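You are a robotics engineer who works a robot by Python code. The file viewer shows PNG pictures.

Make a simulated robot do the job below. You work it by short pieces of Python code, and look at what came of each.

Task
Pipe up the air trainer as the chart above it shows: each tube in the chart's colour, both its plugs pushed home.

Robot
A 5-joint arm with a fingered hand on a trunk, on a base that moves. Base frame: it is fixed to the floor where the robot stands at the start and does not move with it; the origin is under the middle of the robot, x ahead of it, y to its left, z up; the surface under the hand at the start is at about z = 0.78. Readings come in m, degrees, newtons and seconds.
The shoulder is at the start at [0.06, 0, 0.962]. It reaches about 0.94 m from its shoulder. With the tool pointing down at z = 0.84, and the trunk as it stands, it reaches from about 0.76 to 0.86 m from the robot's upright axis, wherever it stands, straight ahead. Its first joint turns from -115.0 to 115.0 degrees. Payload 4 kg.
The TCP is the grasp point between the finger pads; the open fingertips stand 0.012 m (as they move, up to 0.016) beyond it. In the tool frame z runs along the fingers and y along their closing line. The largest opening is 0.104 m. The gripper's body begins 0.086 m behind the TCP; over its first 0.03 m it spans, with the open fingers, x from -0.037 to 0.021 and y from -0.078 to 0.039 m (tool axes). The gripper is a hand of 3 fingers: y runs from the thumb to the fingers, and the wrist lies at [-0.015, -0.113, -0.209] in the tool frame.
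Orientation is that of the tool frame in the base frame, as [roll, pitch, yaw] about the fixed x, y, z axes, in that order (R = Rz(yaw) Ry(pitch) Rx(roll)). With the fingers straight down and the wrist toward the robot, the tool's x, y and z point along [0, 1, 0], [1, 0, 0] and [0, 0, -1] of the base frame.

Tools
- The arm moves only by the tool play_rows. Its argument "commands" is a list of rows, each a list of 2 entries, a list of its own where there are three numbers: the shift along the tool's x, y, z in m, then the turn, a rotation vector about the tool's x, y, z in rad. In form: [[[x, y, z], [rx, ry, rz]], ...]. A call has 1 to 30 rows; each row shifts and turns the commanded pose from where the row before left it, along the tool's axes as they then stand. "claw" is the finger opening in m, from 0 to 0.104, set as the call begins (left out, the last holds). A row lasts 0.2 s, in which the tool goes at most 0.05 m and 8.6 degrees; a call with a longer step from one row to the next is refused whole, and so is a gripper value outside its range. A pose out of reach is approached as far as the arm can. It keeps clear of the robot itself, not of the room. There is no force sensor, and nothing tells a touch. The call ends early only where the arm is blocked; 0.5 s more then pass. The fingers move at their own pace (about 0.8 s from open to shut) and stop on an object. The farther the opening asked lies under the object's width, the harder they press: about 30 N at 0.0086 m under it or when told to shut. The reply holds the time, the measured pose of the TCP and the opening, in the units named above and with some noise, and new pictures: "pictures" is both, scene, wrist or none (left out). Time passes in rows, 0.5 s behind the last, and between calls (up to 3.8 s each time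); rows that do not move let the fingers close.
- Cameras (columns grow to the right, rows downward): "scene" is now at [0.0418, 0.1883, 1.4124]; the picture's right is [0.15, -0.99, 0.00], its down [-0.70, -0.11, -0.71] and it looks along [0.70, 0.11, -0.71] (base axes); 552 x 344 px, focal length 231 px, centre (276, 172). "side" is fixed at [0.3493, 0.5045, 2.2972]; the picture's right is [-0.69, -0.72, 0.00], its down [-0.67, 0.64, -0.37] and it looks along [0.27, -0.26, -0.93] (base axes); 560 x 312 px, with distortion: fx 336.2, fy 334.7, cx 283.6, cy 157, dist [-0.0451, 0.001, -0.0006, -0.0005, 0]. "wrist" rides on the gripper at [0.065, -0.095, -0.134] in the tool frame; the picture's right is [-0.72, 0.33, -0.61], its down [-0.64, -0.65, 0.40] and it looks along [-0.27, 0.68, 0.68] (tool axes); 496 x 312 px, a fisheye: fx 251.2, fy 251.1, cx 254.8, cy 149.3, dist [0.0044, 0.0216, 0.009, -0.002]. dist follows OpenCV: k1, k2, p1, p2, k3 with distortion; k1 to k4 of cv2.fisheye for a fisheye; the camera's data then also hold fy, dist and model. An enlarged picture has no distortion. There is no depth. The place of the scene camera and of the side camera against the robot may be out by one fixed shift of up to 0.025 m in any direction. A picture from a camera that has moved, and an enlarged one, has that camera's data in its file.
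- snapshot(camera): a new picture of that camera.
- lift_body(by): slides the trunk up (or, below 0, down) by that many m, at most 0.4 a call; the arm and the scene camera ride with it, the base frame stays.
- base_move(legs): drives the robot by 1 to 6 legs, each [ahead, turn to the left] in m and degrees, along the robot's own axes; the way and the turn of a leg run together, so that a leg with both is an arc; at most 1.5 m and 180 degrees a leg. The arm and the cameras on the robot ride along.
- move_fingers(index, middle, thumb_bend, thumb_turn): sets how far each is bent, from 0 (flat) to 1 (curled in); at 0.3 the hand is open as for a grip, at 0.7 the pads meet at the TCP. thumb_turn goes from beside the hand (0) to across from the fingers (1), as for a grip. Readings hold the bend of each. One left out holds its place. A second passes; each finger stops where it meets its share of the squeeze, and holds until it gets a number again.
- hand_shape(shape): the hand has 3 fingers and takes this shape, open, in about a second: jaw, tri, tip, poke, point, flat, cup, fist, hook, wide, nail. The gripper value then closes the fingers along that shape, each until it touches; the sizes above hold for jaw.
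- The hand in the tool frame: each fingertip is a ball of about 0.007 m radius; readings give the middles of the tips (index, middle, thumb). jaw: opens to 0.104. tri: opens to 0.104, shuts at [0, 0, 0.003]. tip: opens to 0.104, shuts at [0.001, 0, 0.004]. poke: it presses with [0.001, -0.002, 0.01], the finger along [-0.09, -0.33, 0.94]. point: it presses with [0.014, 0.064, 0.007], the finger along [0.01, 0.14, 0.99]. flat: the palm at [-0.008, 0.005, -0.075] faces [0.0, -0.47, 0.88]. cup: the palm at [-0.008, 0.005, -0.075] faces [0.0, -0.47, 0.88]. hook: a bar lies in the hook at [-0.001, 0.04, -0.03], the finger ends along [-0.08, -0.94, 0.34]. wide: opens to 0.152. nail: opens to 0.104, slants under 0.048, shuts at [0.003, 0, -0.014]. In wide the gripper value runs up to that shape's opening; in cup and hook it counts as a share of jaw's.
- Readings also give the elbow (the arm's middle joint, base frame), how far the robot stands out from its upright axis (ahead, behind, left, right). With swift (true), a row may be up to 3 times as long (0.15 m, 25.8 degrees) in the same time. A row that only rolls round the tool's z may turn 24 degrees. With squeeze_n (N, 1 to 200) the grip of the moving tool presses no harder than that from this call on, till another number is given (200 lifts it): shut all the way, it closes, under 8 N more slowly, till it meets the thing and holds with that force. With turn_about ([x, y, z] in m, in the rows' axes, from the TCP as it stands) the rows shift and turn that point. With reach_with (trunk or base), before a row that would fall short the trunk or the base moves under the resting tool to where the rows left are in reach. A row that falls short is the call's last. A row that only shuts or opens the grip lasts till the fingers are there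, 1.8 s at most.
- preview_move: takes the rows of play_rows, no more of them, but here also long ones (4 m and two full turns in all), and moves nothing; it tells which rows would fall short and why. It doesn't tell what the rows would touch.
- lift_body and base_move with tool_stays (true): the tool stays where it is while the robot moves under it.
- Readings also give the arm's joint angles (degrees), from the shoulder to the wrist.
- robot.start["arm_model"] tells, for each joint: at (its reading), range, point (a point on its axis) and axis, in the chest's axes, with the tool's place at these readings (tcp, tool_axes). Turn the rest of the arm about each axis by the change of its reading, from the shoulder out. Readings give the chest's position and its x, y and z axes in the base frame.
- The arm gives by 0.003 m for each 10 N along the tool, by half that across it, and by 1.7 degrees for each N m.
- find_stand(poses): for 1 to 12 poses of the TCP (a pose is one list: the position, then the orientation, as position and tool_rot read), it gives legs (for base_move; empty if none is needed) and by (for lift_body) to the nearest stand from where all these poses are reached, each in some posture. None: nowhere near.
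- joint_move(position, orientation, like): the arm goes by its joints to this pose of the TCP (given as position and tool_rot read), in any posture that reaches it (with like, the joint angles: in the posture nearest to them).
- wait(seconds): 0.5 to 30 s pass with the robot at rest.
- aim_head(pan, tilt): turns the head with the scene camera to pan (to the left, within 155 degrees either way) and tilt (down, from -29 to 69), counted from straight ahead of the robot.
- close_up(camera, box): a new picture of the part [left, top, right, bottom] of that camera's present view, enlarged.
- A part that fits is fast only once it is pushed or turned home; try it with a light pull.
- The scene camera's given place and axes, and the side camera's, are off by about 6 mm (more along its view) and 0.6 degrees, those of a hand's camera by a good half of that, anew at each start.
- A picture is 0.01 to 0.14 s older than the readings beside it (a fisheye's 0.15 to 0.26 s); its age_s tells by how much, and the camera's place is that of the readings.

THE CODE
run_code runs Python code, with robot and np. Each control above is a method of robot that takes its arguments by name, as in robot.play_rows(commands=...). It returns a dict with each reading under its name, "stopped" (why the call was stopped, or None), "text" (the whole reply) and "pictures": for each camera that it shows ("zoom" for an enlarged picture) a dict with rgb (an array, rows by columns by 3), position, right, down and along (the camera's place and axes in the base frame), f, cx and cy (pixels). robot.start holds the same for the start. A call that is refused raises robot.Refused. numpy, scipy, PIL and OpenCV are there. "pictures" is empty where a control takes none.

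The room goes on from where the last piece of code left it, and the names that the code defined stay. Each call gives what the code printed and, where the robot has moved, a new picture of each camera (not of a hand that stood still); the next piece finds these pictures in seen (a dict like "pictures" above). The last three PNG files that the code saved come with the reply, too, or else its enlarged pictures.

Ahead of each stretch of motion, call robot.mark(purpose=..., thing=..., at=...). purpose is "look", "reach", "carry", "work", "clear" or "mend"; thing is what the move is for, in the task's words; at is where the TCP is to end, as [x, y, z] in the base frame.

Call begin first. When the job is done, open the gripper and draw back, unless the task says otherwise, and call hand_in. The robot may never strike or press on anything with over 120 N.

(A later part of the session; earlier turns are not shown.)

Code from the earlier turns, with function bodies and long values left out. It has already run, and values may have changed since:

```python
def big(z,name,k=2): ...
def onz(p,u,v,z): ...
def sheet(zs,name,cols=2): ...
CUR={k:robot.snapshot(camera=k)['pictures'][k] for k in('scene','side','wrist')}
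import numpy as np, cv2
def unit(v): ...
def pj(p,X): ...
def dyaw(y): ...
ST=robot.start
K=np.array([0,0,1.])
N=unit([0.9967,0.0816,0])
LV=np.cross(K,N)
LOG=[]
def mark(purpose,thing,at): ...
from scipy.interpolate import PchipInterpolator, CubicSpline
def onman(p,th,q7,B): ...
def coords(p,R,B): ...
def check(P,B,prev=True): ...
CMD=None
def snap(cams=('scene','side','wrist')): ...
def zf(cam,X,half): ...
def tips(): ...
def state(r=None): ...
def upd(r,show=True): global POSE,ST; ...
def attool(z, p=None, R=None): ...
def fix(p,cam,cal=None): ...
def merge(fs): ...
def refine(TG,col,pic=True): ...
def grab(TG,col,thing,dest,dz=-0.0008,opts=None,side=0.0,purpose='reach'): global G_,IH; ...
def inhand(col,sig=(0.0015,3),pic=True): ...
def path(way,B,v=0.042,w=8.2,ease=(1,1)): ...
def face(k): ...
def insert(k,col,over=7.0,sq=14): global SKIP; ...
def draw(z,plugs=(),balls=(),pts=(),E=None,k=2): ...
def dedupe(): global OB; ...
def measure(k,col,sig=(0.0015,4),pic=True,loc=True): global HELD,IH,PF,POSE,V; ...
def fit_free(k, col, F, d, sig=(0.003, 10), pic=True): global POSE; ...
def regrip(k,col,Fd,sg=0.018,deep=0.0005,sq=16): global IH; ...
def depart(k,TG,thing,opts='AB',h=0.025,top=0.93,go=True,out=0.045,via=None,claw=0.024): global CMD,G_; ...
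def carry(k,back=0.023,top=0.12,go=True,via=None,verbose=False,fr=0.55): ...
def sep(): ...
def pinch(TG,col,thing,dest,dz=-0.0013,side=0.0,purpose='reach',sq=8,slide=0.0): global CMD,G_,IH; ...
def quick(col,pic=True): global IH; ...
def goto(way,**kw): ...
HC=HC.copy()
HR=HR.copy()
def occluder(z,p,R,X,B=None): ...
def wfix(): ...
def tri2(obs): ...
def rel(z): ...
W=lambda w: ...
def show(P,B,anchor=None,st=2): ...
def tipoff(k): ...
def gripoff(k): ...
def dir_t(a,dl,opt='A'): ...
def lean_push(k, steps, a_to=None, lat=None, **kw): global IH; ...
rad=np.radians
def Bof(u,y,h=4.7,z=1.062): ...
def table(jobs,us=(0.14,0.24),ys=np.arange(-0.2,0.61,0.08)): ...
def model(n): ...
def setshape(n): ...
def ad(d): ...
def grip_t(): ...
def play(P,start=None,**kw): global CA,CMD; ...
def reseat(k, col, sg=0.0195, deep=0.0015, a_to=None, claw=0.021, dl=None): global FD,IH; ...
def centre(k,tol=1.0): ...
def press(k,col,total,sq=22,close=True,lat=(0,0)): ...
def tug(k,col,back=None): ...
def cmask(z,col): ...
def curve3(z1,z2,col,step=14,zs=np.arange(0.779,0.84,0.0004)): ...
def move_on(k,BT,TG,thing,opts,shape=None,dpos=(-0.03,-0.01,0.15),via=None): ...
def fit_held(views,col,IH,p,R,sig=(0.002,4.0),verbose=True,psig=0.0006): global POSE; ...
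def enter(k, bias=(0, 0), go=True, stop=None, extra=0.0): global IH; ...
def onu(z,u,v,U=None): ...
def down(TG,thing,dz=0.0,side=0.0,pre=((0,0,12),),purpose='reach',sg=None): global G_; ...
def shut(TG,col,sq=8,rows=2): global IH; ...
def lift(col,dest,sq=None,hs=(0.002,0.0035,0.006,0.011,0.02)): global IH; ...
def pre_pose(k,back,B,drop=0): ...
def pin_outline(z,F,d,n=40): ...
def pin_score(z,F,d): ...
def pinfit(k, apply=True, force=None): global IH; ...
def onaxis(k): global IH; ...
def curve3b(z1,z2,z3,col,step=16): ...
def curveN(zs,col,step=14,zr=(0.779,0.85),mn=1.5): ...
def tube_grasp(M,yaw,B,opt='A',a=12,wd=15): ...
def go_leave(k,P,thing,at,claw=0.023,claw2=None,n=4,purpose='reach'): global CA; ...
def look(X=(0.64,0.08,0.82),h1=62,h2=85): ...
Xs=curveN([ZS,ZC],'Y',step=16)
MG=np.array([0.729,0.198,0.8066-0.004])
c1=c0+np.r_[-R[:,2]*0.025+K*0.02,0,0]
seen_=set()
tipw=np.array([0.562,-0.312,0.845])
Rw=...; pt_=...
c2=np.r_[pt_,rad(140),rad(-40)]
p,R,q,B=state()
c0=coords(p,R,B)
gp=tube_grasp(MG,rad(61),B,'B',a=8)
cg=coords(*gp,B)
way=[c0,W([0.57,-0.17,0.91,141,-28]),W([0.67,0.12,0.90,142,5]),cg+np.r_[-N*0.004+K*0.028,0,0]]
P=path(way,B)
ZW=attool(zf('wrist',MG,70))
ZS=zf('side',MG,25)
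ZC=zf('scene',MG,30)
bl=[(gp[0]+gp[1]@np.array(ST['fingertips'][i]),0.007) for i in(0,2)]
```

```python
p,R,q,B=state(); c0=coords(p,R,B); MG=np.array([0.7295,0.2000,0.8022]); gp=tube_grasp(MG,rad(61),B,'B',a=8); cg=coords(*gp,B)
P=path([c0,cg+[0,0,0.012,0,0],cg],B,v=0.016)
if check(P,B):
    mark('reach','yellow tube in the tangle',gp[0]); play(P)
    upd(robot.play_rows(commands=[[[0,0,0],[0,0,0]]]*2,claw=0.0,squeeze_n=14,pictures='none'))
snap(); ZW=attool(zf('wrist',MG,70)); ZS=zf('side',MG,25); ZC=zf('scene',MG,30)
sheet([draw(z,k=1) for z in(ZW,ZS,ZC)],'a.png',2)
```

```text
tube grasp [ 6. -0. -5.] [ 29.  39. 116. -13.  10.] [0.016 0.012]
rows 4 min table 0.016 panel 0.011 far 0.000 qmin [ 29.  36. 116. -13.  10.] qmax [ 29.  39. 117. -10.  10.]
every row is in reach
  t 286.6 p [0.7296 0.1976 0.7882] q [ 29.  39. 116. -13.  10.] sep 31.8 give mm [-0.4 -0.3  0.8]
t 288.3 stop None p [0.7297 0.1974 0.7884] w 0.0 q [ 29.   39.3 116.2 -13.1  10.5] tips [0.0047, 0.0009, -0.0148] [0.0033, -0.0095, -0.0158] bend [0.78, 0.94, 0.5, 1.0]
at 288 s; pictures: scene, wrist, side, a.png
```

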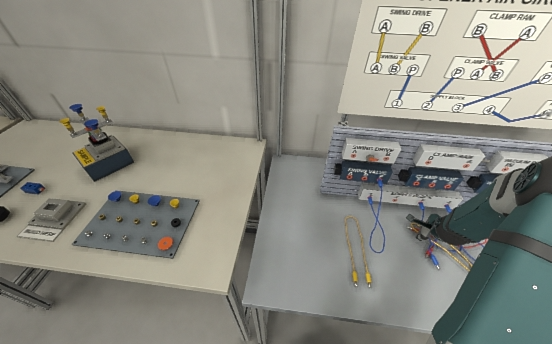

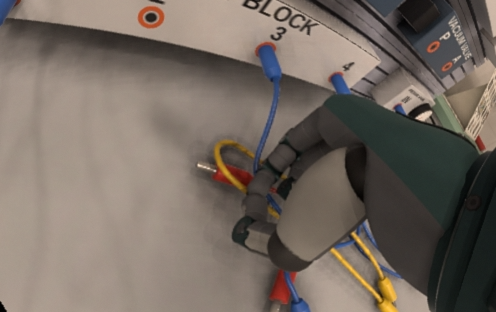

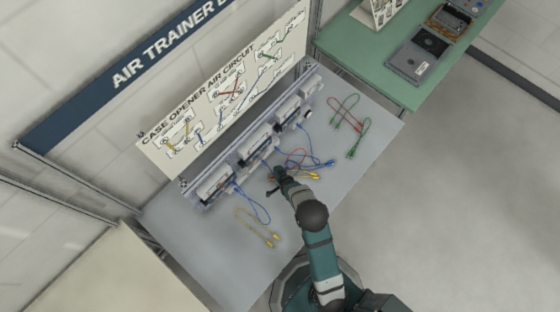

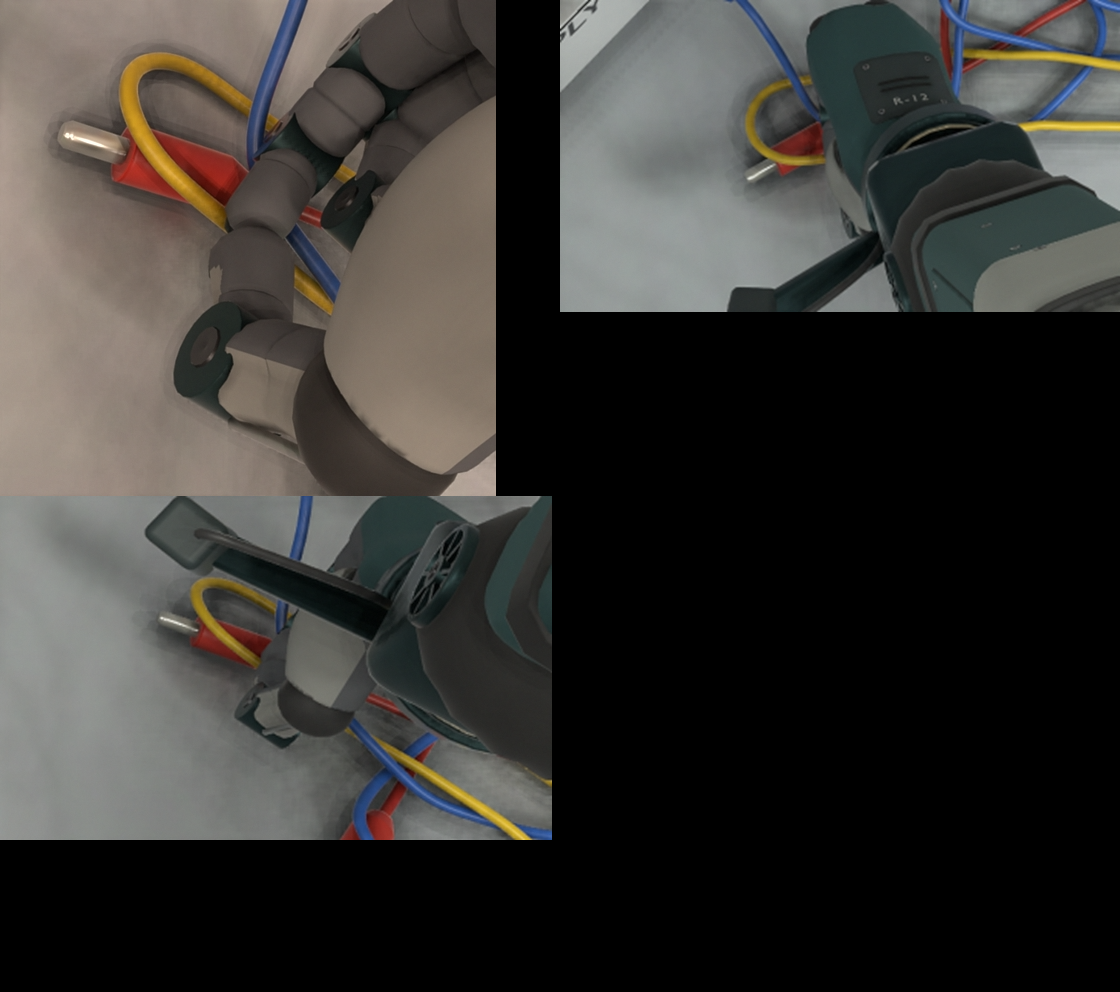

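```python
X=np.array([0.71,0.15,0.80]); zs_=zf('side',X,34); zc_=zf('scene',X,44)
def poly(pts,n=200):
    pts=np.array(pts,float); t=np.r_[0,np.cumsum(np.linalg.norm(np.diff(pts,axis=0),axis=1))]; return PchipInterpolator(t,pts)(np.linspace(0,t[-1],n))
cs=poly([(395,-8),(450,70),(495,155),(525,255),(545,340),(570,410),(620,455),(690,478)])/2
BL=[]
for u,v in np.array([(235,140),(290,180),(325,195),(360,210),(400,235),(430,255),(470,285),(500,310),(555,352),(610,375)])/2:
    A,Bq=onz(zs_,u,v,0.785),onz(zs_,u,v,0.86); Xr=A+(Bq-A)*np.linspace(0,1,150)[:,None]; d=np.linalg.norm(pj(zc_,Xr)[:,None]-cs[None],axis=2).min(1); BL.append(Xr[d.argmin()]); print(BL[-1].round(4),d.min().round(1))
BL=poly(BL[1:],40); p,R,q,B=state()
def hand_gap(p,R,pts,op=0.0):
    C=p+HC@R.T; d=np.linalg.norm(C[:,None]-pts[None],axis=2)-HR[:,None]-0.002; return d.min(),int(np.unravel_index(d.argmin(),d.shape)[0])
print('old',hand_gap(*gp,BL))
for Mx,yws in(([0.735,0.208,0.802],(60,75,90,105)),([0.7514,0.2174,0.797],(-45,-30,-15,0,15,135,150,165))):
    for yw in yws:
        for o in 'AB':
            for a in(-10,10):
                print(Mx,yw,o,a,end=''); g=tube_grasp(np.array(Mx),rad(yw),B,o,a=a,wd=6); print('      gap',np.round(hand_gap(*g,BL),3))
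```

```text
[0.8035 0.1866 0.8288] 12.3
[0.7804 0.1863 0.8409] 0.6
[0.7706 0.1821 0.8399] 0.4
[0.7612 0.1775 0.8373] 0.7
[0.7483 0.1743 0.8363] 0.2
[0.7387 0.1719 0.8343] 0.3
[0.7259 0.1686 0.8288] 0.1
[0.7155 0.167  0.8258] 0.6
[0.6981 0.1621 0.8157] 0.2
[0.6849 0.153  0.8046] 0.3
old (np.float64(0.00135161842235745), 3)
[0.735, 0.208, 0.802] 60 A -10  tube grasp [-8.  0. -1.] [  23.   72.   47.   99. -166.] [ 0.016 -0.043]
      gap [-0.004  6.   ]
[0.735, 0.208, 0.802] 60 A 10  tube grasp [-3. -0.  6.] [  23.   70.   50.   96. -175.] [ 0.016 -0.043]
      gap [-0.003  6.   ]
[0.735, 0.208, 0.802] 60 B -10  tube grasp [1. 0. 4.] [ 28.  40. 115. -12.   2.] [ 0.016 -0.004]
      gap [-0.003  3.   ]
[0.735, 0.208, 0.802] 60 B 10  tube grasp [ 6. -0. -2.] [ 28.  40. 116. -13.   9.] [0.016 0.001]
      gap [-0.001  3.   ]
[0.735, 0.208, 0.802] 75 A -10  tube grasp [ 0. -0. -5.] [ 24.  70.  51.  96. 179.] [ 0.016 -0.043]
      gap [-0.002  6.   ]
[0.735, 0.208, 0.802] 75 A 10  tube grasp [6. 0. 2.] [ 24.  69.  51.  97. 170.] [ 0.016 -0.043]
      gap [-0.001  6.   ]
[0.735, 0.208, 0.802] 75 B -10  tube grasp [-7. -0.  1.] [ 27.  39. 115. -12. -12.] [ 0.016 -0.002]
      gap [0.002 3.   ]
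[0.735, 0.208, 0.802] 75 B 10  tube grasp [-3.  0. -5.] [ 27.  40. 115. -11.  -5.] [ 0.016 -0.006]
      gap [-0.002  3.   ]
[0.735, 0.208, 0.802] 90 A -10  tube grasp [ 9. -1. -9.] [ 25.  69.  52.  96. 165.] [ 0.017 -0.043]
      gap [-0.  6.]
[0.735, 0.208, 0.802] 90 A 10  tube grasp [15. -0. -3.] [ 25.  71.  49.  99. 156.] [ 0.016 -0.043]
      gap [0.001 6.   ]
[0.735, 0.208, 0.802] 90 B -10  tube grasp [-16.   0.  -3.] [ 26.  39. 116. -15. -25.] [0.016 0.01 ]
      gap [0.011 9.   ]
[0.735, 0.208, 0.802] 90 B 10  tube grasp [-11.   1.  -9.] [ 26.  39. 115. -12. -18.] [0.017 0.004]
      gap [0.008 3.   ]
[0.735, 0.208, 0.802] 105 A -10  tube grasp [ 17.  -2. -15.] [ 25.  70.  50.  99. 152.] [ 0.016 -0.043]
      gap [0.002 6.   ]
[0.735, 0.208, 0.802] 105 A 10  tube grasp [24. -1. -9.] [ 26.  74.  44. 104. 143.] [ 0.016 -0.043]
      gap [-0.001  7.   ]
[0.735, 0.208, 0.802] 105 B -10  tube grasp [-24.   1.  -8.] [ 25.  40. 117. -19. -38.] [0.016 0.013]
      gap [0.016 9.   ]
[0.735, 0.208, 0.802] 105 B 10  tube grasp [-19.   2. -14.] [ 26.  39. 116. -14. -30.] [0.016 0.011]
      gap [0.013 9.   ]
[0.7514, 0.2174, 0.797] -45 A -10  tube grasp [ 31.  -5. -28.] [ 23.  41. 115. -20. -49.] [0.009 0.018]
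      gap [0.032 8.   ]
[0.7514, 0.2174, 0.797] -45 A 10  tube grasp [ 34.  -8. -22.] [ 23.  41. 115. -19. -56.] [0.007 0.02 ]
      gap [0.032 5.   ]
[0.7514, 0.2174, 0.797] -45 B -10  tube grasp [-37.   4. -26.] [ 25.  91.  12. 124. 126.] [ 0.009 -0.043]
      gap [0.001 4.   ]
[0.7514, 0.2174, 0.797] -45 B 10  tube grasp [-30.   5. -30.] [ 25.  80.  33. 109. 133.] [ 0.009 -0.043]
      gap [0.005 4.   ]
[0.7514, 0.2174, 0.797] -30 A -10  tube grasp [ 13. -34.  -8.] [ 22.  48.  91.  30. -77.] [-0.008  0.019]
      gap [0.016 5.   ]
[0.7514, 0.2174, 0.797] -30 A 10  tube grasp [ 43.  -5. -34.] [ 22.  43. 119. -32. -62.] [0.008 0.024]
      gap [0.031 5.   ]
[0.7514, 0.2174, 0.797] -30 B -10  tube grasp [-42.   5. -38.] [ 26.  92.  12. 126. 120.] [ 0.008 -0.043]
      gap [0.002 4.   ]
[0.7514, 0.2174, 0.797] -30 B 10  tube grasp [-35.   6. -41.] [ 25.  83.  27. 114. 125.] [ 0.008 -0.043]
      gap [0.001 4.   ]
[0.7514, 0.2174, 0.797] -15 A -10  tube grasp [-44.  -6.  42.] [  21.   94.   12.  125. -116.] [ 0.002 -0.043]
      gap [0.008 6.   ]
[0.7514, 0.2174, 0.797] -15 A 10  tube grasp [-17. -32.  20.] [  21.   61.   66.   68. -103.] [-0.008 -0.039]
      gap [0.004 6.   ]
[0.7514, 0.2174, 0.797] -15 B -10  tube grasp [-18.  34. -26.] [27. 55. 76. 63. 97.] [-0.008 -0.019]
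      gap [-0.008 10.   ]
[0.7514, 0.2174, 0.797] -15 B 10  tube grasp [42.  5. 36.] [ 27.  45. 122. -36.  61.] [0.004 0.036]
      gap [-0.007 10.   ]
[0.7514, 0.2174, 0.797] 0 A -10  tube grasp [-40.  -4.  30.] [  21.   93.   12.  123. -122.] [ 0.005 -0.043]
      gap [0.008 6.   ]
[0.7514, 0.2174, 0.797] 0 A 10  tube grasp [-33.  -6.  34.] [  21.   92.   12.  119. -128.] [ 0.007 -0.043]
      gap [0.005 6.   ]
[0.7514, 0.2174, 0.797] 0 B -10  tube grasp [31.  5. 29.] [ 27.  43. 119. -24.  49.] [0.008 0.025]
      gap [-0.002 10.   ]
[0.7514, 0.2174, 0.797] 0 B 10  tube grasp [33. 11. 23.] [ 27.  42. 118. -20.  57.] [0.004 0.034]
      gap [-0.003 10.   ]
[0.7514, 0.2174, 0.797] 15 A -10  tube grasp [-34.  -3.  20.] [  21.   92.   12.  122. -129.] [ 0.008 -0.043]
      gap [0.008 6.   ]
[0.7514, 0.2174, 0.797] 15 A 10  tube grasp [-27.  -4.  24.] [  21.   91.   12.  118. -137.] [ 0.009 -0.043]
      gap [0.006 6.   ]
[0.7514, 0.2174, 0.797] 15 B -10  tube grasp [25.  3. 20.] [ 27.  42. 117. -20.  40.] [0.009 0.018]
      gap [ 0. 10.]
[0.7514, 0.2174, 0.797] 15 B 10  tube grasp [31.  2. 15.] [ 27.  43. 120. -28.  47.] [0.009 0.023]
      gap [-0.002 10.   ]
[0.7514, 0.2174, 0.797] 135 A -10  tube grasp [ 30.  -5. -30.] [ 25.  80.  33. 109. 133.] [ 0.009 -0.043]
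      gap [0.005 4.   ]
[0.7514, 0.2174, 0.797] 135 A 10  tube grasp [ 37.  -4. -26.] [ 25.  91.  12. 124. 126.] [ 0.009 -0.043]
      gap [0.001 4.   ]
[0.7514, 0.2174, 0.797] 135 B -10  tube grasp [-34.   8. -22.] [ 23.  41. 115. -19. -56.] [0.007 0.02 ]
      gap [0.032 5.   ]
[0.7514, 0.2174, 0.797] 135 B 10  tube grasp [-31.   5. -28.] [ 23.  41. 115. -20. -49.] [0.009 0.018]
      gap [0.032 8.   ]
[0.7514, 0.2174, 0.797] 150 A -10  tube grasp [ 35.  -6. -41.] [ 25.  83.  27. 114. 125.] [ 0.008 -0.043]
      gap [0.001 4.   ]
[0.7514, 0.2174, 0.797] 150 A 10  tube grasp [ 42.  -5. -38.] [ 26.  92.  12. 126. 120.] [ 0.008 -0.043]
      gap [0.002 4.   ]
[0.7514, 0.2174, 0.797] 150 B -10  tube grasp [-43.   5. -34.] [ 22.  43. 119. -32. -62.] [0.008 0.024]
      gap [0.031 5.   ]
[0.7514, 0.2174, 0.797] 150 B 10  tube grasp [-13.  34.  -8.] [ 22.  48.  91.  30. -77.] [-0.008  0.019]
      gap [0.016 5.   ]
[0.7514, 0.2174, 0.797] 165 A -10  tube grasp [-42.  -5.  36.] [ 27.  45. 122. -36.  61.] [0.004 0.036]
      gap [-0.007 10.   ]
[0.7514, 0.2174, 0.797] 165 A 10  tube grasp [ 18. -34. -26.] [27. 55. 76. 63. 97.] [-0.008 -0.019]
      gap [-0.008 10.   ]
[0.7514, 0.2174, 0.797] 165 B -10  tube grasp [17. 32. 20.] [  21.   61.   66.   68. -103.] [-0.008 -0.039]
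      gap [0.004 6.   ]
[0.7514, 0.2174, 0.797] 165 B 10  tube grasp [44.  6. 42.] [  21.   94.   12.  125. -116.] [ 0.002 -0.043]
      gap [0.008 6.   ]
at 288 s; pictures: 1760_zoom.png, 1761_zoom.png
```

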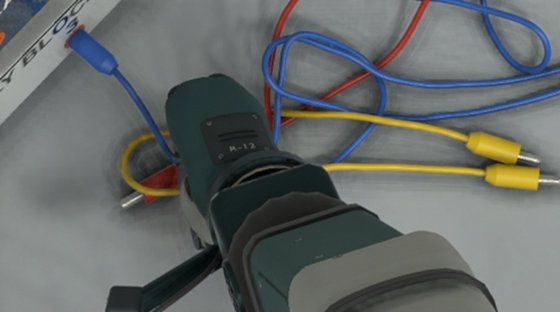

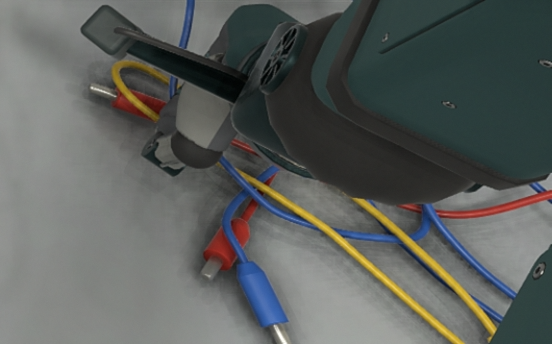

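```python
p,R,q,B=state(); c0=coords(p,R,B); MG=np.array([0.733,0.2045,0.802]); gp=tube_grasp(MG,rad(90),B,'B',a=-10,wd=6); cg=coords(*gp,B); print(hand_gap(*gp,BL))
P=[(p,onman(p,c0[3],c0[4],B))]+path([c0,c0+np.r_[-N*0.003+K*0.025,0,rad(-6)],cg+np.r_[-N*0.006+K*0.05+LV*0.006,0,0]],B)
if check(P,B):
    mark('mend','yellow tube in the tangle',gp[0]); play(P,start=P[0],claw=0.017)
snap(); ZW=attool(zf('wrist',MG,70)); ZS=zf('side',MG,25); ZC=zf('scene',MG,30)
bl=[(gp[0]+gp[1]@np.array(ST['fingertips'][i]),0.007) for i in(0,2)]
sheet([draw(z,k=1,pts=list(Xs[:12])+list(BL[::4]),balls=bl) for z in(ZW,ZS,ZC)],'a.png',2)
```

```text
tube grasp [-16.   0.  -3.] [ 26.  39. 116. -15. -26.] [0.017 0.008]
(np.float64(0.009100876792605923), 9)
rows 8 min table 0.017 panel 0.011 far 0.000 qmin [ 26.  31. 116. -13. -26.] qmax [ 29.  39. 119.  -8.  10.]
every row is in reach
  t 291.0 p [0.7266 0.2026 0.8386] q [ 26.  31. 119. -10. -26.] sep 31.8 give mm [-1.5 -0.9  0.8]
at 291 s; pictures: scene, wrist, side, a.png
```

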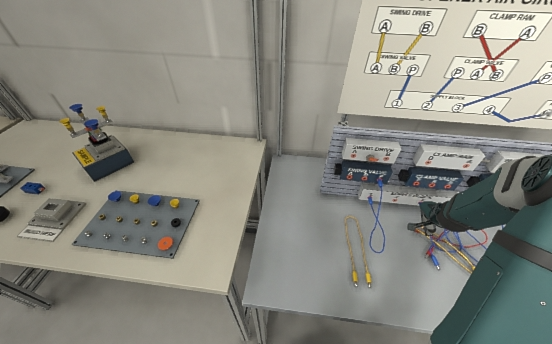

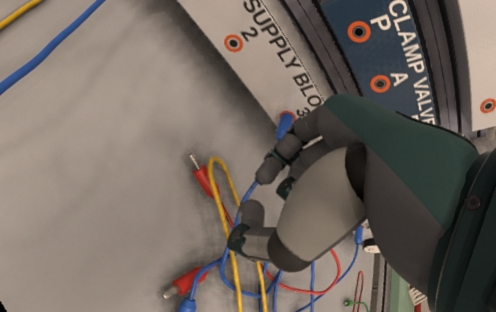

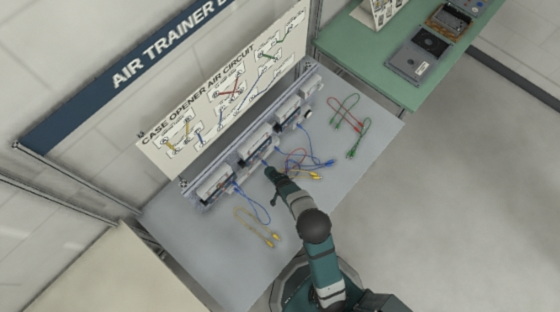

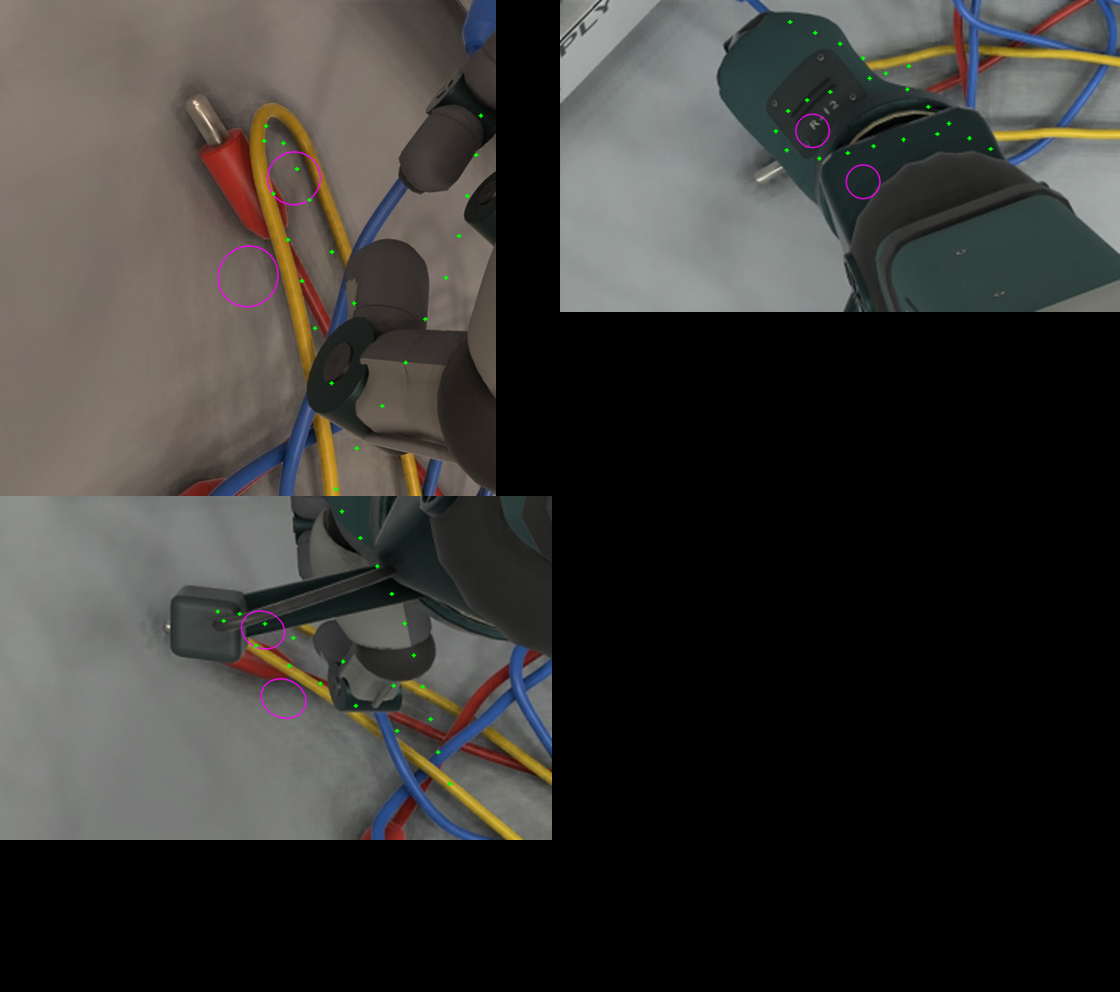

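```python
Xs=curveN([ZW,ZC],'Y',step=22,zr=(0.779,0.815)); print(Xs.round(4))
A=np.array([0.815,0.193,0]); Bq=np.array([0.708,0.166,0]); n_=unit(np.cross(Bq-A,K))
for u,v in((400,185),(375,222),(352,265),(335,320),(312,400)):
    d=unit((u-ZW['cx'])/ZW['f']*ZW['right']+(v-ZW['cy'])/ZW['f']*ZW['down']+ZW['along']); print((ZW['position']+d*((A-ZW['position'])@n_)/(d@n_)).round(4))
sheet([draw(z,k=1,pts=list(Xs)) for z in(ZW,ZC)],'a.png',2)
```

```text
[[0.7509 0.1892 0.779 ]
 [0.7472 0.1831 0.779 ]
 [0.7392 0.1781 0.783 ]
 [0.7154 0.1956 0.8142]
 [0.7273 0.1662 0.7858]
 [0.7168 0.1723 0.7979]
 [0.7046 0.1585 0.7987]
 [0.7708 0.176  0.779 ]
 [0.7036 0.1472 0.7919]
 [0.6944 0.1462 0.7975]
 [0.7153 0.1168 0.7953]
 [0.7068 0.1143 0.7993]]
[0.7648 0.1803 0.8149]
[0.7545 0.1777 0.8083]
[0.7426 0.1747 0.8031]
[0.7278 0.171  0.8012]
[0.7078 0.166  0.7992]
at 291 s; pictures: a.png
```

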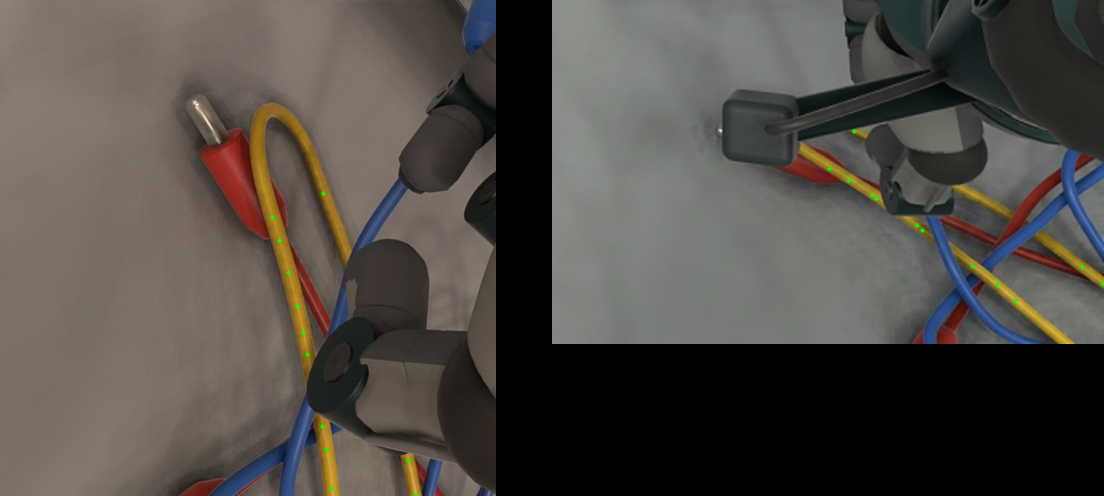

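```python
p,R,q,B=state(); c0=coords(p,R,B); MG=np.array([0.7275,0.1955,0.7975])-dyaw(rad(-8))*0.002; gp=tube_grasp(MG,rad(83),B,'B',a=-10,wd=6); cg=coords(*gp,B)
P=path([c0,cg+np.r_[LV*0.008+K*0.024,0,0],cg+np.r_[LV*0.002+K*0.010,0,0],cg],B,v=0.016)
if check(P,B):
    mark('reach','yellow tube in the tangle',gp[0]); play(P,claw=0.013)
snap(); ZW=attool(zf('wrist',MG,70)); ZS=zf('side',MG,25); ZC=zf('scene',MG,30)
sheet([draw(z,k=1) for z in(ZW,ZS,ZC)],'a.png',2)
```

```text
tube grasp [-13.   0.  -1.] [ 28.  40. 116. -15. -21.] [0.012 0.   ]
rows 6 min table 0.012 panel -0.005 far 0.000 qmin [ 26.  32. 116. -15. -25.] qmax [ 28.  40. 119. -10. -21.]
every row is in reach
  t 292.6 p [0.7271 0.1894 0.7859] q [ 28.  40. 116. -14. -20.] sep 28.3 give mm [ 1.  -0.1  2. ]
at 293 s; pictures: scene, wrist, side, a.png
```

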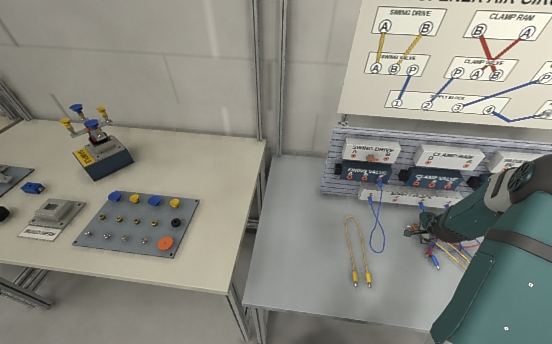

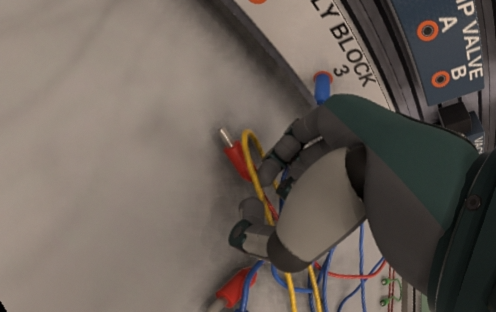

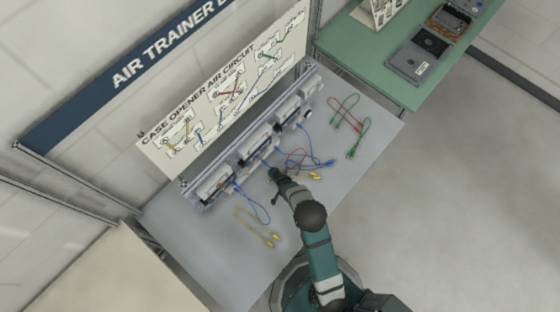

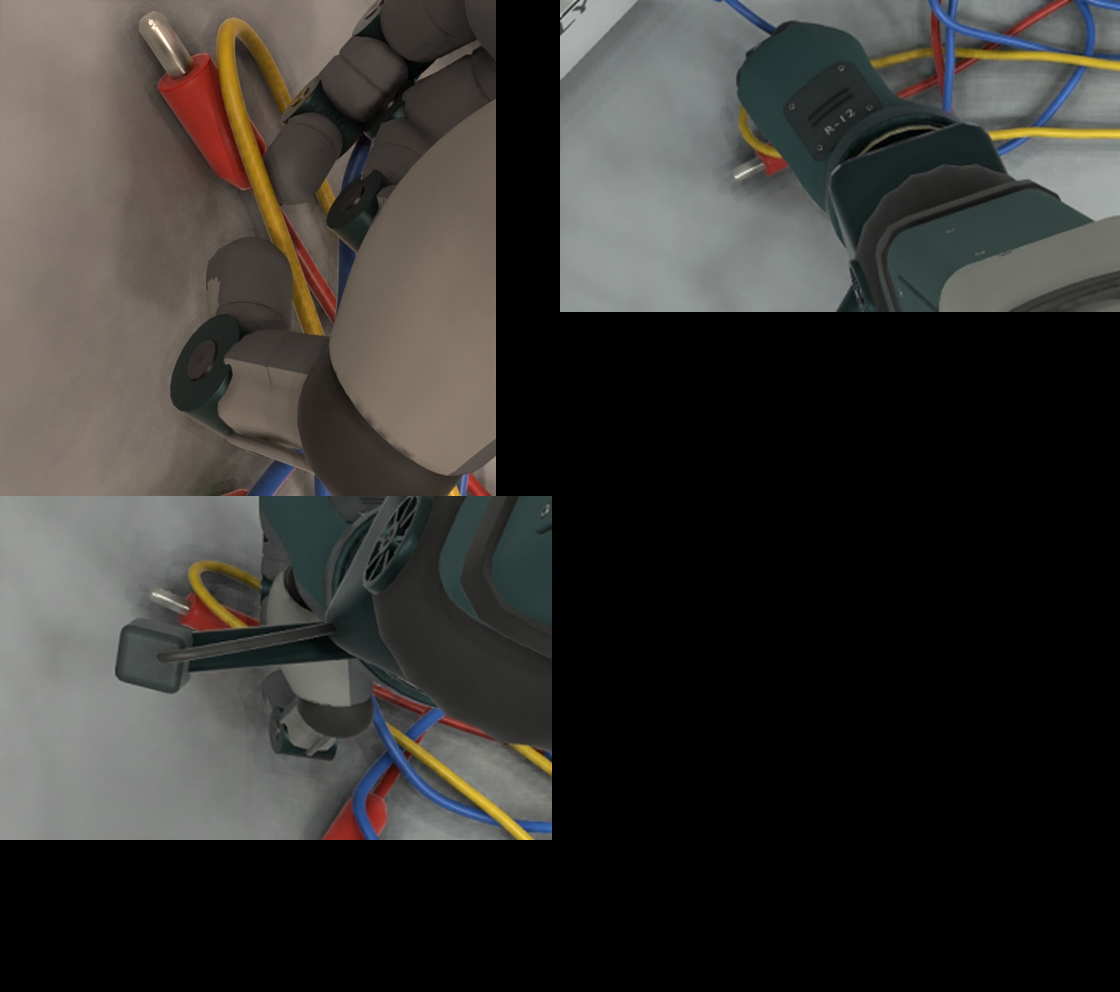

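```python
p,R,q,B=state(); T=tips(); print(T)
def rayof(z,u,v): return unit((u-z['cx'])/z['f']*z['right']+(v-z['cy'])/z['f']*z['down']+z['along'])
n_=unit(np.cross(rayof(ZW,257,170),rayof(ZW,300,275))); C_=ZW['position']; print('plane dist index,thumb',(T[0]-C_)@n_*1000,(T[2]-C_)@n_*1000)
e=unit(T[0]-T[2]); mid=(T[0]+T[2])/2
for h in(-3,0,2,4,6,8): X=mid+K*h*1e-3; t=-((X-C_)@n_)/(e@n_); print(h,'mm above tips -> along closing line %.1f'%(t*1000),(X+e*t).round(4))
sheet([draw(ZW,k=2,balls=[(T[0],.007),(T[2],.007)])],'a.png',1)
```

```text
[[0.7405 0.193  0.799 ]
 [0.7237 0.1911 0.8334]
 [0.7126 0.1983 0.8   ]]
plane dist index,thumb -6.115005926592824 9.685084084219866
-3 mm above tips -> along closing line 7.4 [0.7338 0.1943 0.7963]
0 mm above tips -> along closing line 3.2 [0.7297 0.195  0.7994]
2 mm above tips -> along closing line 0.4 [0.727  0.1955 0.8015]
4 mm above tips -> along closing line -2.3 [0.7243 0.1961 0.8036]
6 mm above tips -> along closing line -5.1 [0.7215 0.1966 0.8057]
8 mm above tips -> along closing line -7.9 [0.7188 0.1971 0.8078]
at 293 s; pictures: a.png
```

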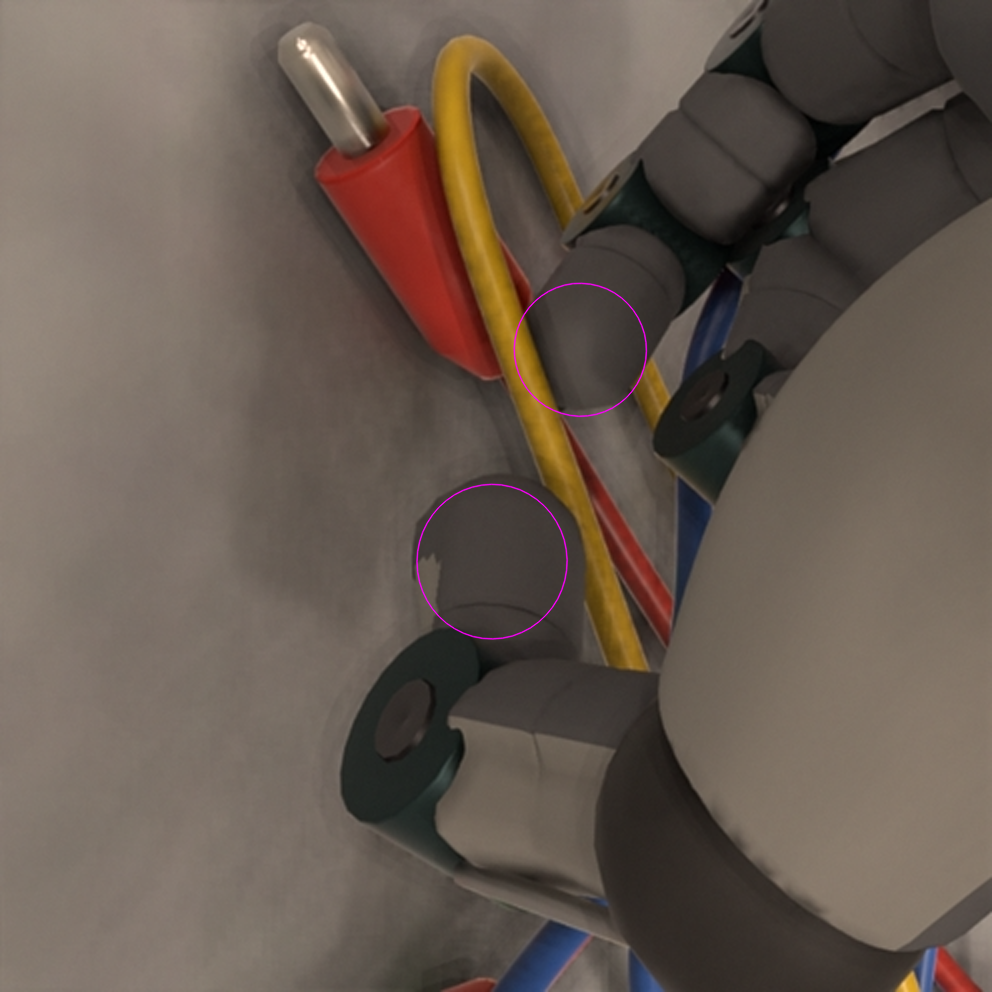

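```python
st=CMD; e=unit(T[0]-T[2]); P=[(st[0]-e*0.0015-K*0.002,st[1]),(st[0]-e*0.0028-K*0.0045,st[1])]
play(P,start=st)
upd(robot.play_rows(commands=[[[0,0,0],[0,0,0]]]*2,claw=0.0,squeeze_n=14,pictures='none'))
snap(); ZW=attool(zf('wrist',MG,70)); T=tips(); print(T); sheet([draw(ZW,k=2)],'a.png',1)
```

```text
t 293.6 p [0.7254 0.1897 0.7846] q [ 28.  40. 116. -15. -20.] sep 29.4 give mm [ 2.  -0.5  5.1]
t 295.1 stop None p [0.7235 0.1906 0.7784] w 0.0 q [ 27.9  40.3 116.2 -15.1 -20.3] tips [0.0037, 0.0029, -0.0139] [0.0035, -0.0063, -0.0157] bend [0.77, 0.94, 0.5, 1.0]
[[0.7274 0.1967 0.7912]
 [0.7197 0.1941 0.8279]
 [0.7183 0.1982 0.793 ]]
at 295 s; pictures: scene, wrist, side, a.png
```

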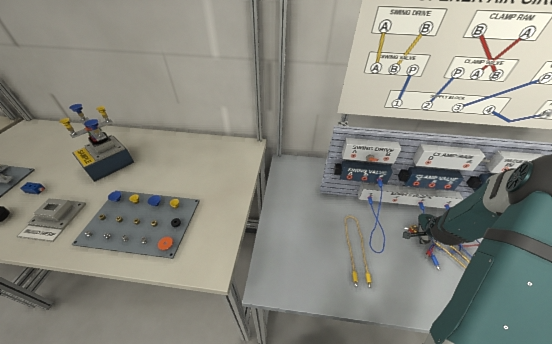

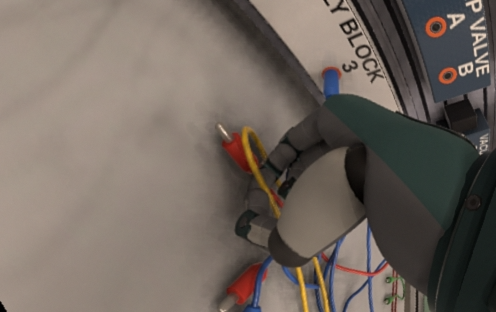

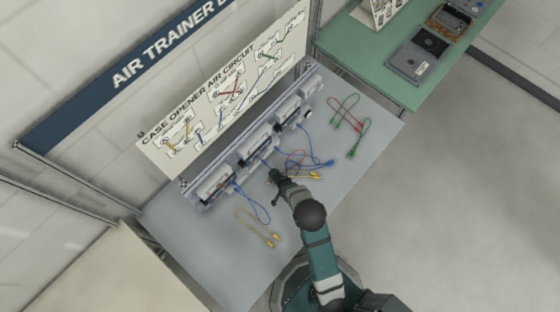

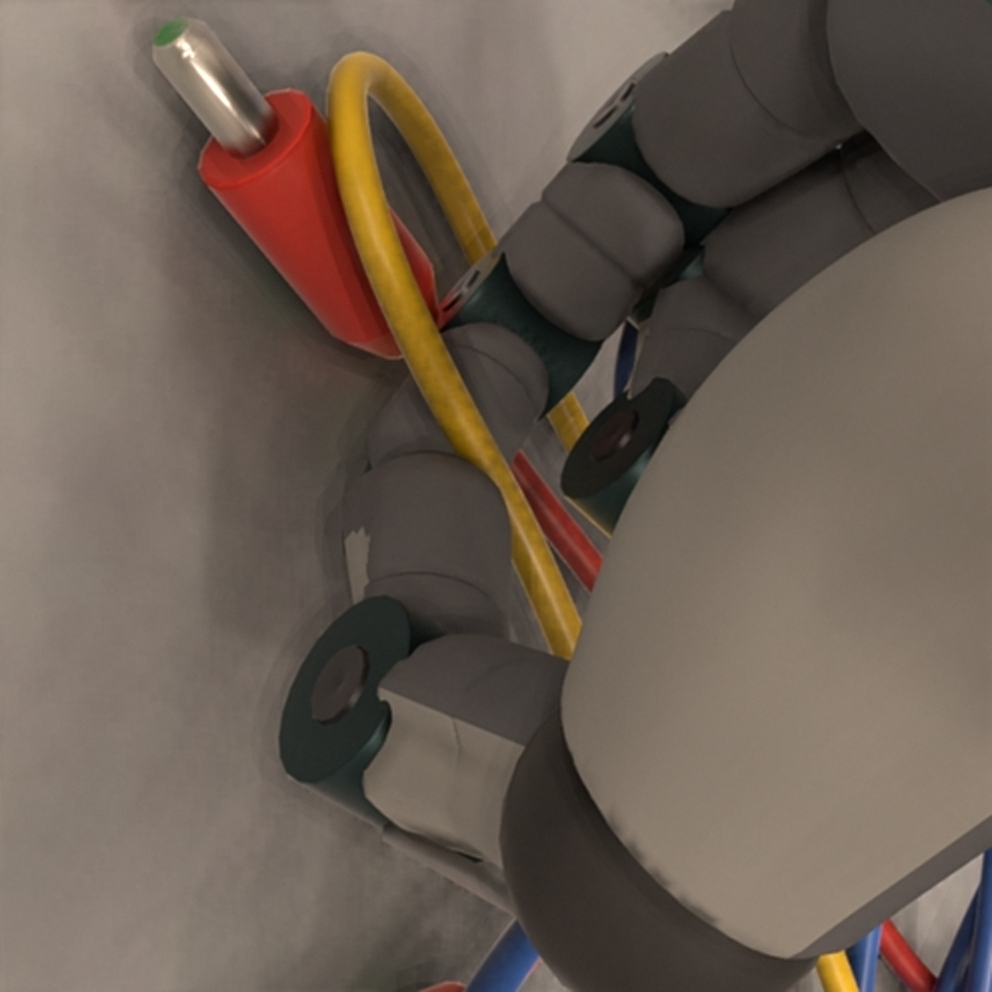

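```python
X=np.array([0.71,0.36,0.85]); z1=zf('side',X,42); z2=zf('scene',X,45)
XB1=curveN([z1,z2],'B',step=16,zr=(0.779,0.95)); print(XB1.round(3))
sheet([draw(z,k=1,pts=list(XB1)) for z in(z1,z2)],'a.png',2)
```

```text
[[0.861 0.351 0.781]
 [0.809 0.372 0.84 ]
 [0.844 0.35  0.783]
 [0.797 0.37  0.839]
 [0.824 0.349 0.786]
 [0.781 0.369 0.839]
 [0.765 0.364 0.927]
 [0.746 0.366 0.923]
 [0.732 0.369 0.921]
 [0.724 0.367 0.902]
 [0.71  0.371 0.904]
 [0.698 0.371 0.879]
 [0.723 0.353 0.835]
 [0.684 0.374 0.89 ]
 [0.673 0.376 0.883]
 [0.705 0.349 0.841]
 [0.661 0.379 0.879]
 [0.646 0.387 0.875]
 [0.691 0.345 0.843]
 [0.63  0.389 0.862]
 [0.676 0.343 0.845]
 [0.619 0.392 0.86 ]
 [0.664 0.342 0.847]
 [0.609 0.39  0.856]
 [0.653 0.342 0.848]
 [0.6   0.385 0.855]
 [0.639 0.344 0.85 ]
 [0.619 0.349 0.852]
 [0.582 0.377 0.927]
 [0.596 0.359 0.874]]
at 295 s; pictures: a.png
```

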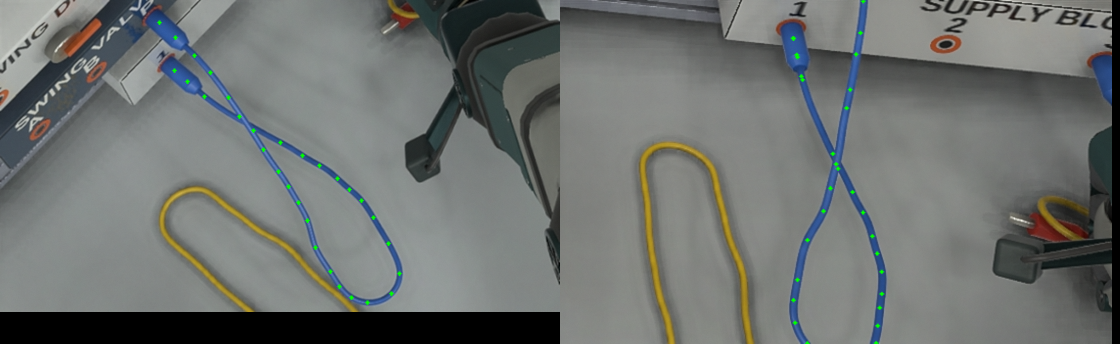

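```python
p,R,q,B=state(); c0=coords(p,R,B); print(c0[:3],np.degrees(c0[3:]))
way=[c0,W([0.722,0.196,0.795,141,-19]),W([0.728,0.24,0.812,140,-14]),W([0.727,0.29,0.835,139,-10])]
P=path(way,B,v=0.02)
if check(P,B):
    mark('work','yellow tube out of the tangle',way[-1][:3]); play(P)
look((0.69,0.16,0.82),55,75)
```

```text
[0.7235 0.1906 0.7784] [141.4277 -20.3825]
rows 8 min table 0.015 panel 0.000 far 0.000 qmin [ 18.  29. 117. -16. -20.] qmax [ 28.  39. 125. -14. -10.]
every row is in reach
  t 297.6 p [0.7282 0.2895 0.8351] q [ 18.  29. 125. -15. -10.] sep 9.2 give mm [ 1.1 -0.6  0.1]
at 298 s; pictures: scene, wrist, side, a.png, b.png, c.png
```

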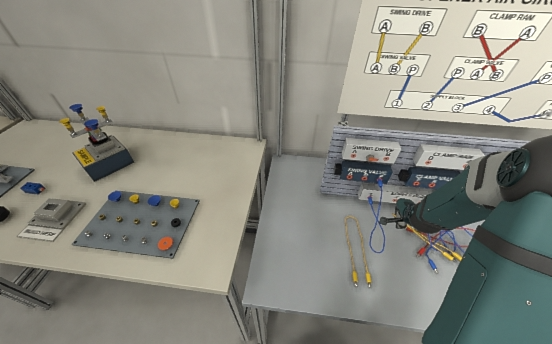

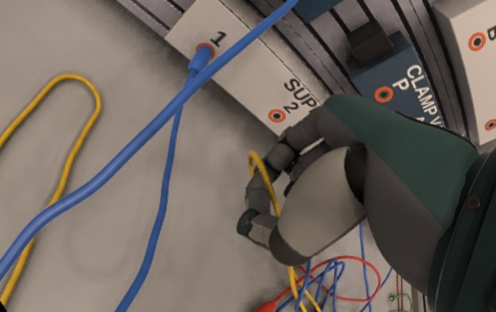

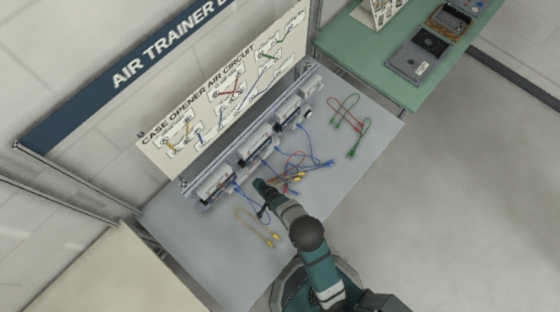

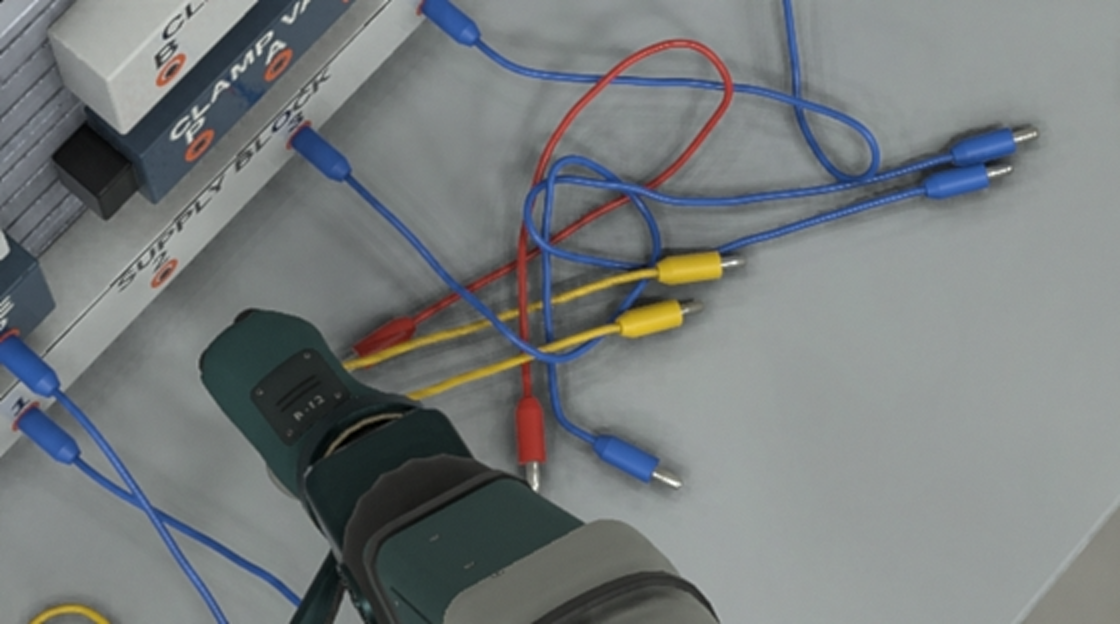

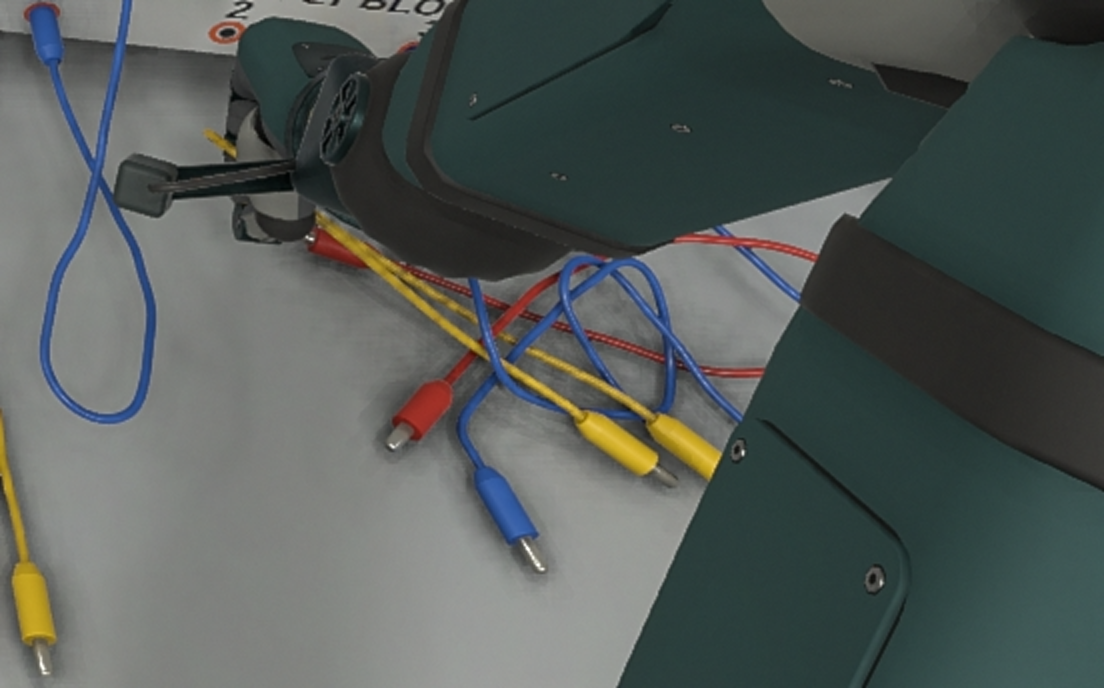

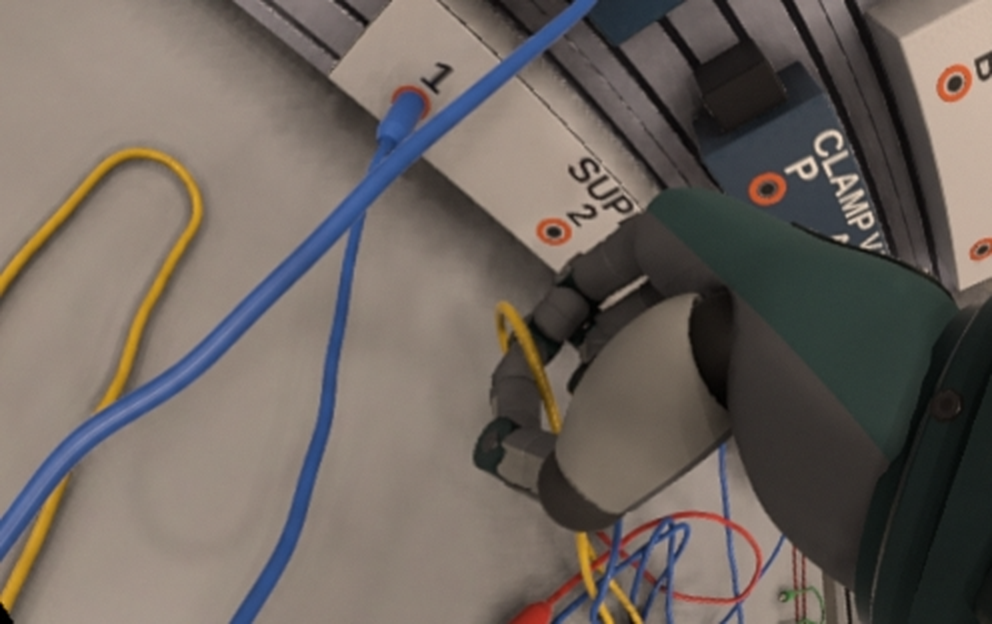

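```python
p,R,q,B=state(); c0=coords(p,R,B)
way=[c0,W([0.727,0.318,0.865,138,-10]),W([0.724,0.335,0.915,137,-10]),W([0.715,0.375,0.945,136,-10]),W([0.705,0.41,0.95,136,-10])]
P=path(way,B,v=0.02); print([round(hand_gap(*x,XB1[6:28])[0],3) for x in P])
if check(P,B):
    mark('work','yellow tube out of the tangle',way[-1][:3]); play(P)
look((0.69,0.22,0.84),60,80)
```

```text
[np.float64(0.032), np.float64(0.027), np.float64(0.026), np.float64(0.024), np.float64(0.021), np.float64(0.017), np.float64(0.02), np.float64(0.03), np.float64(0.041), np.float64(0.051), np.float64(0.056)]
rows 11 min table 0.066 panel 0.014 far 0.000 qmin [  5.   8. 126. -15. -10.] qmax [ 18.  28. 133.  -4. -10.]
every row is in reach
  t 300.5 p [0.7049 0.4103 0.9493] q [  5.   8. 132.  -4. -10.] sep 9.1 give mm [-0.   0.3 -0.7]
at 301 s; pictures: scene, wrist, side, a.png, b.png, c.png
```

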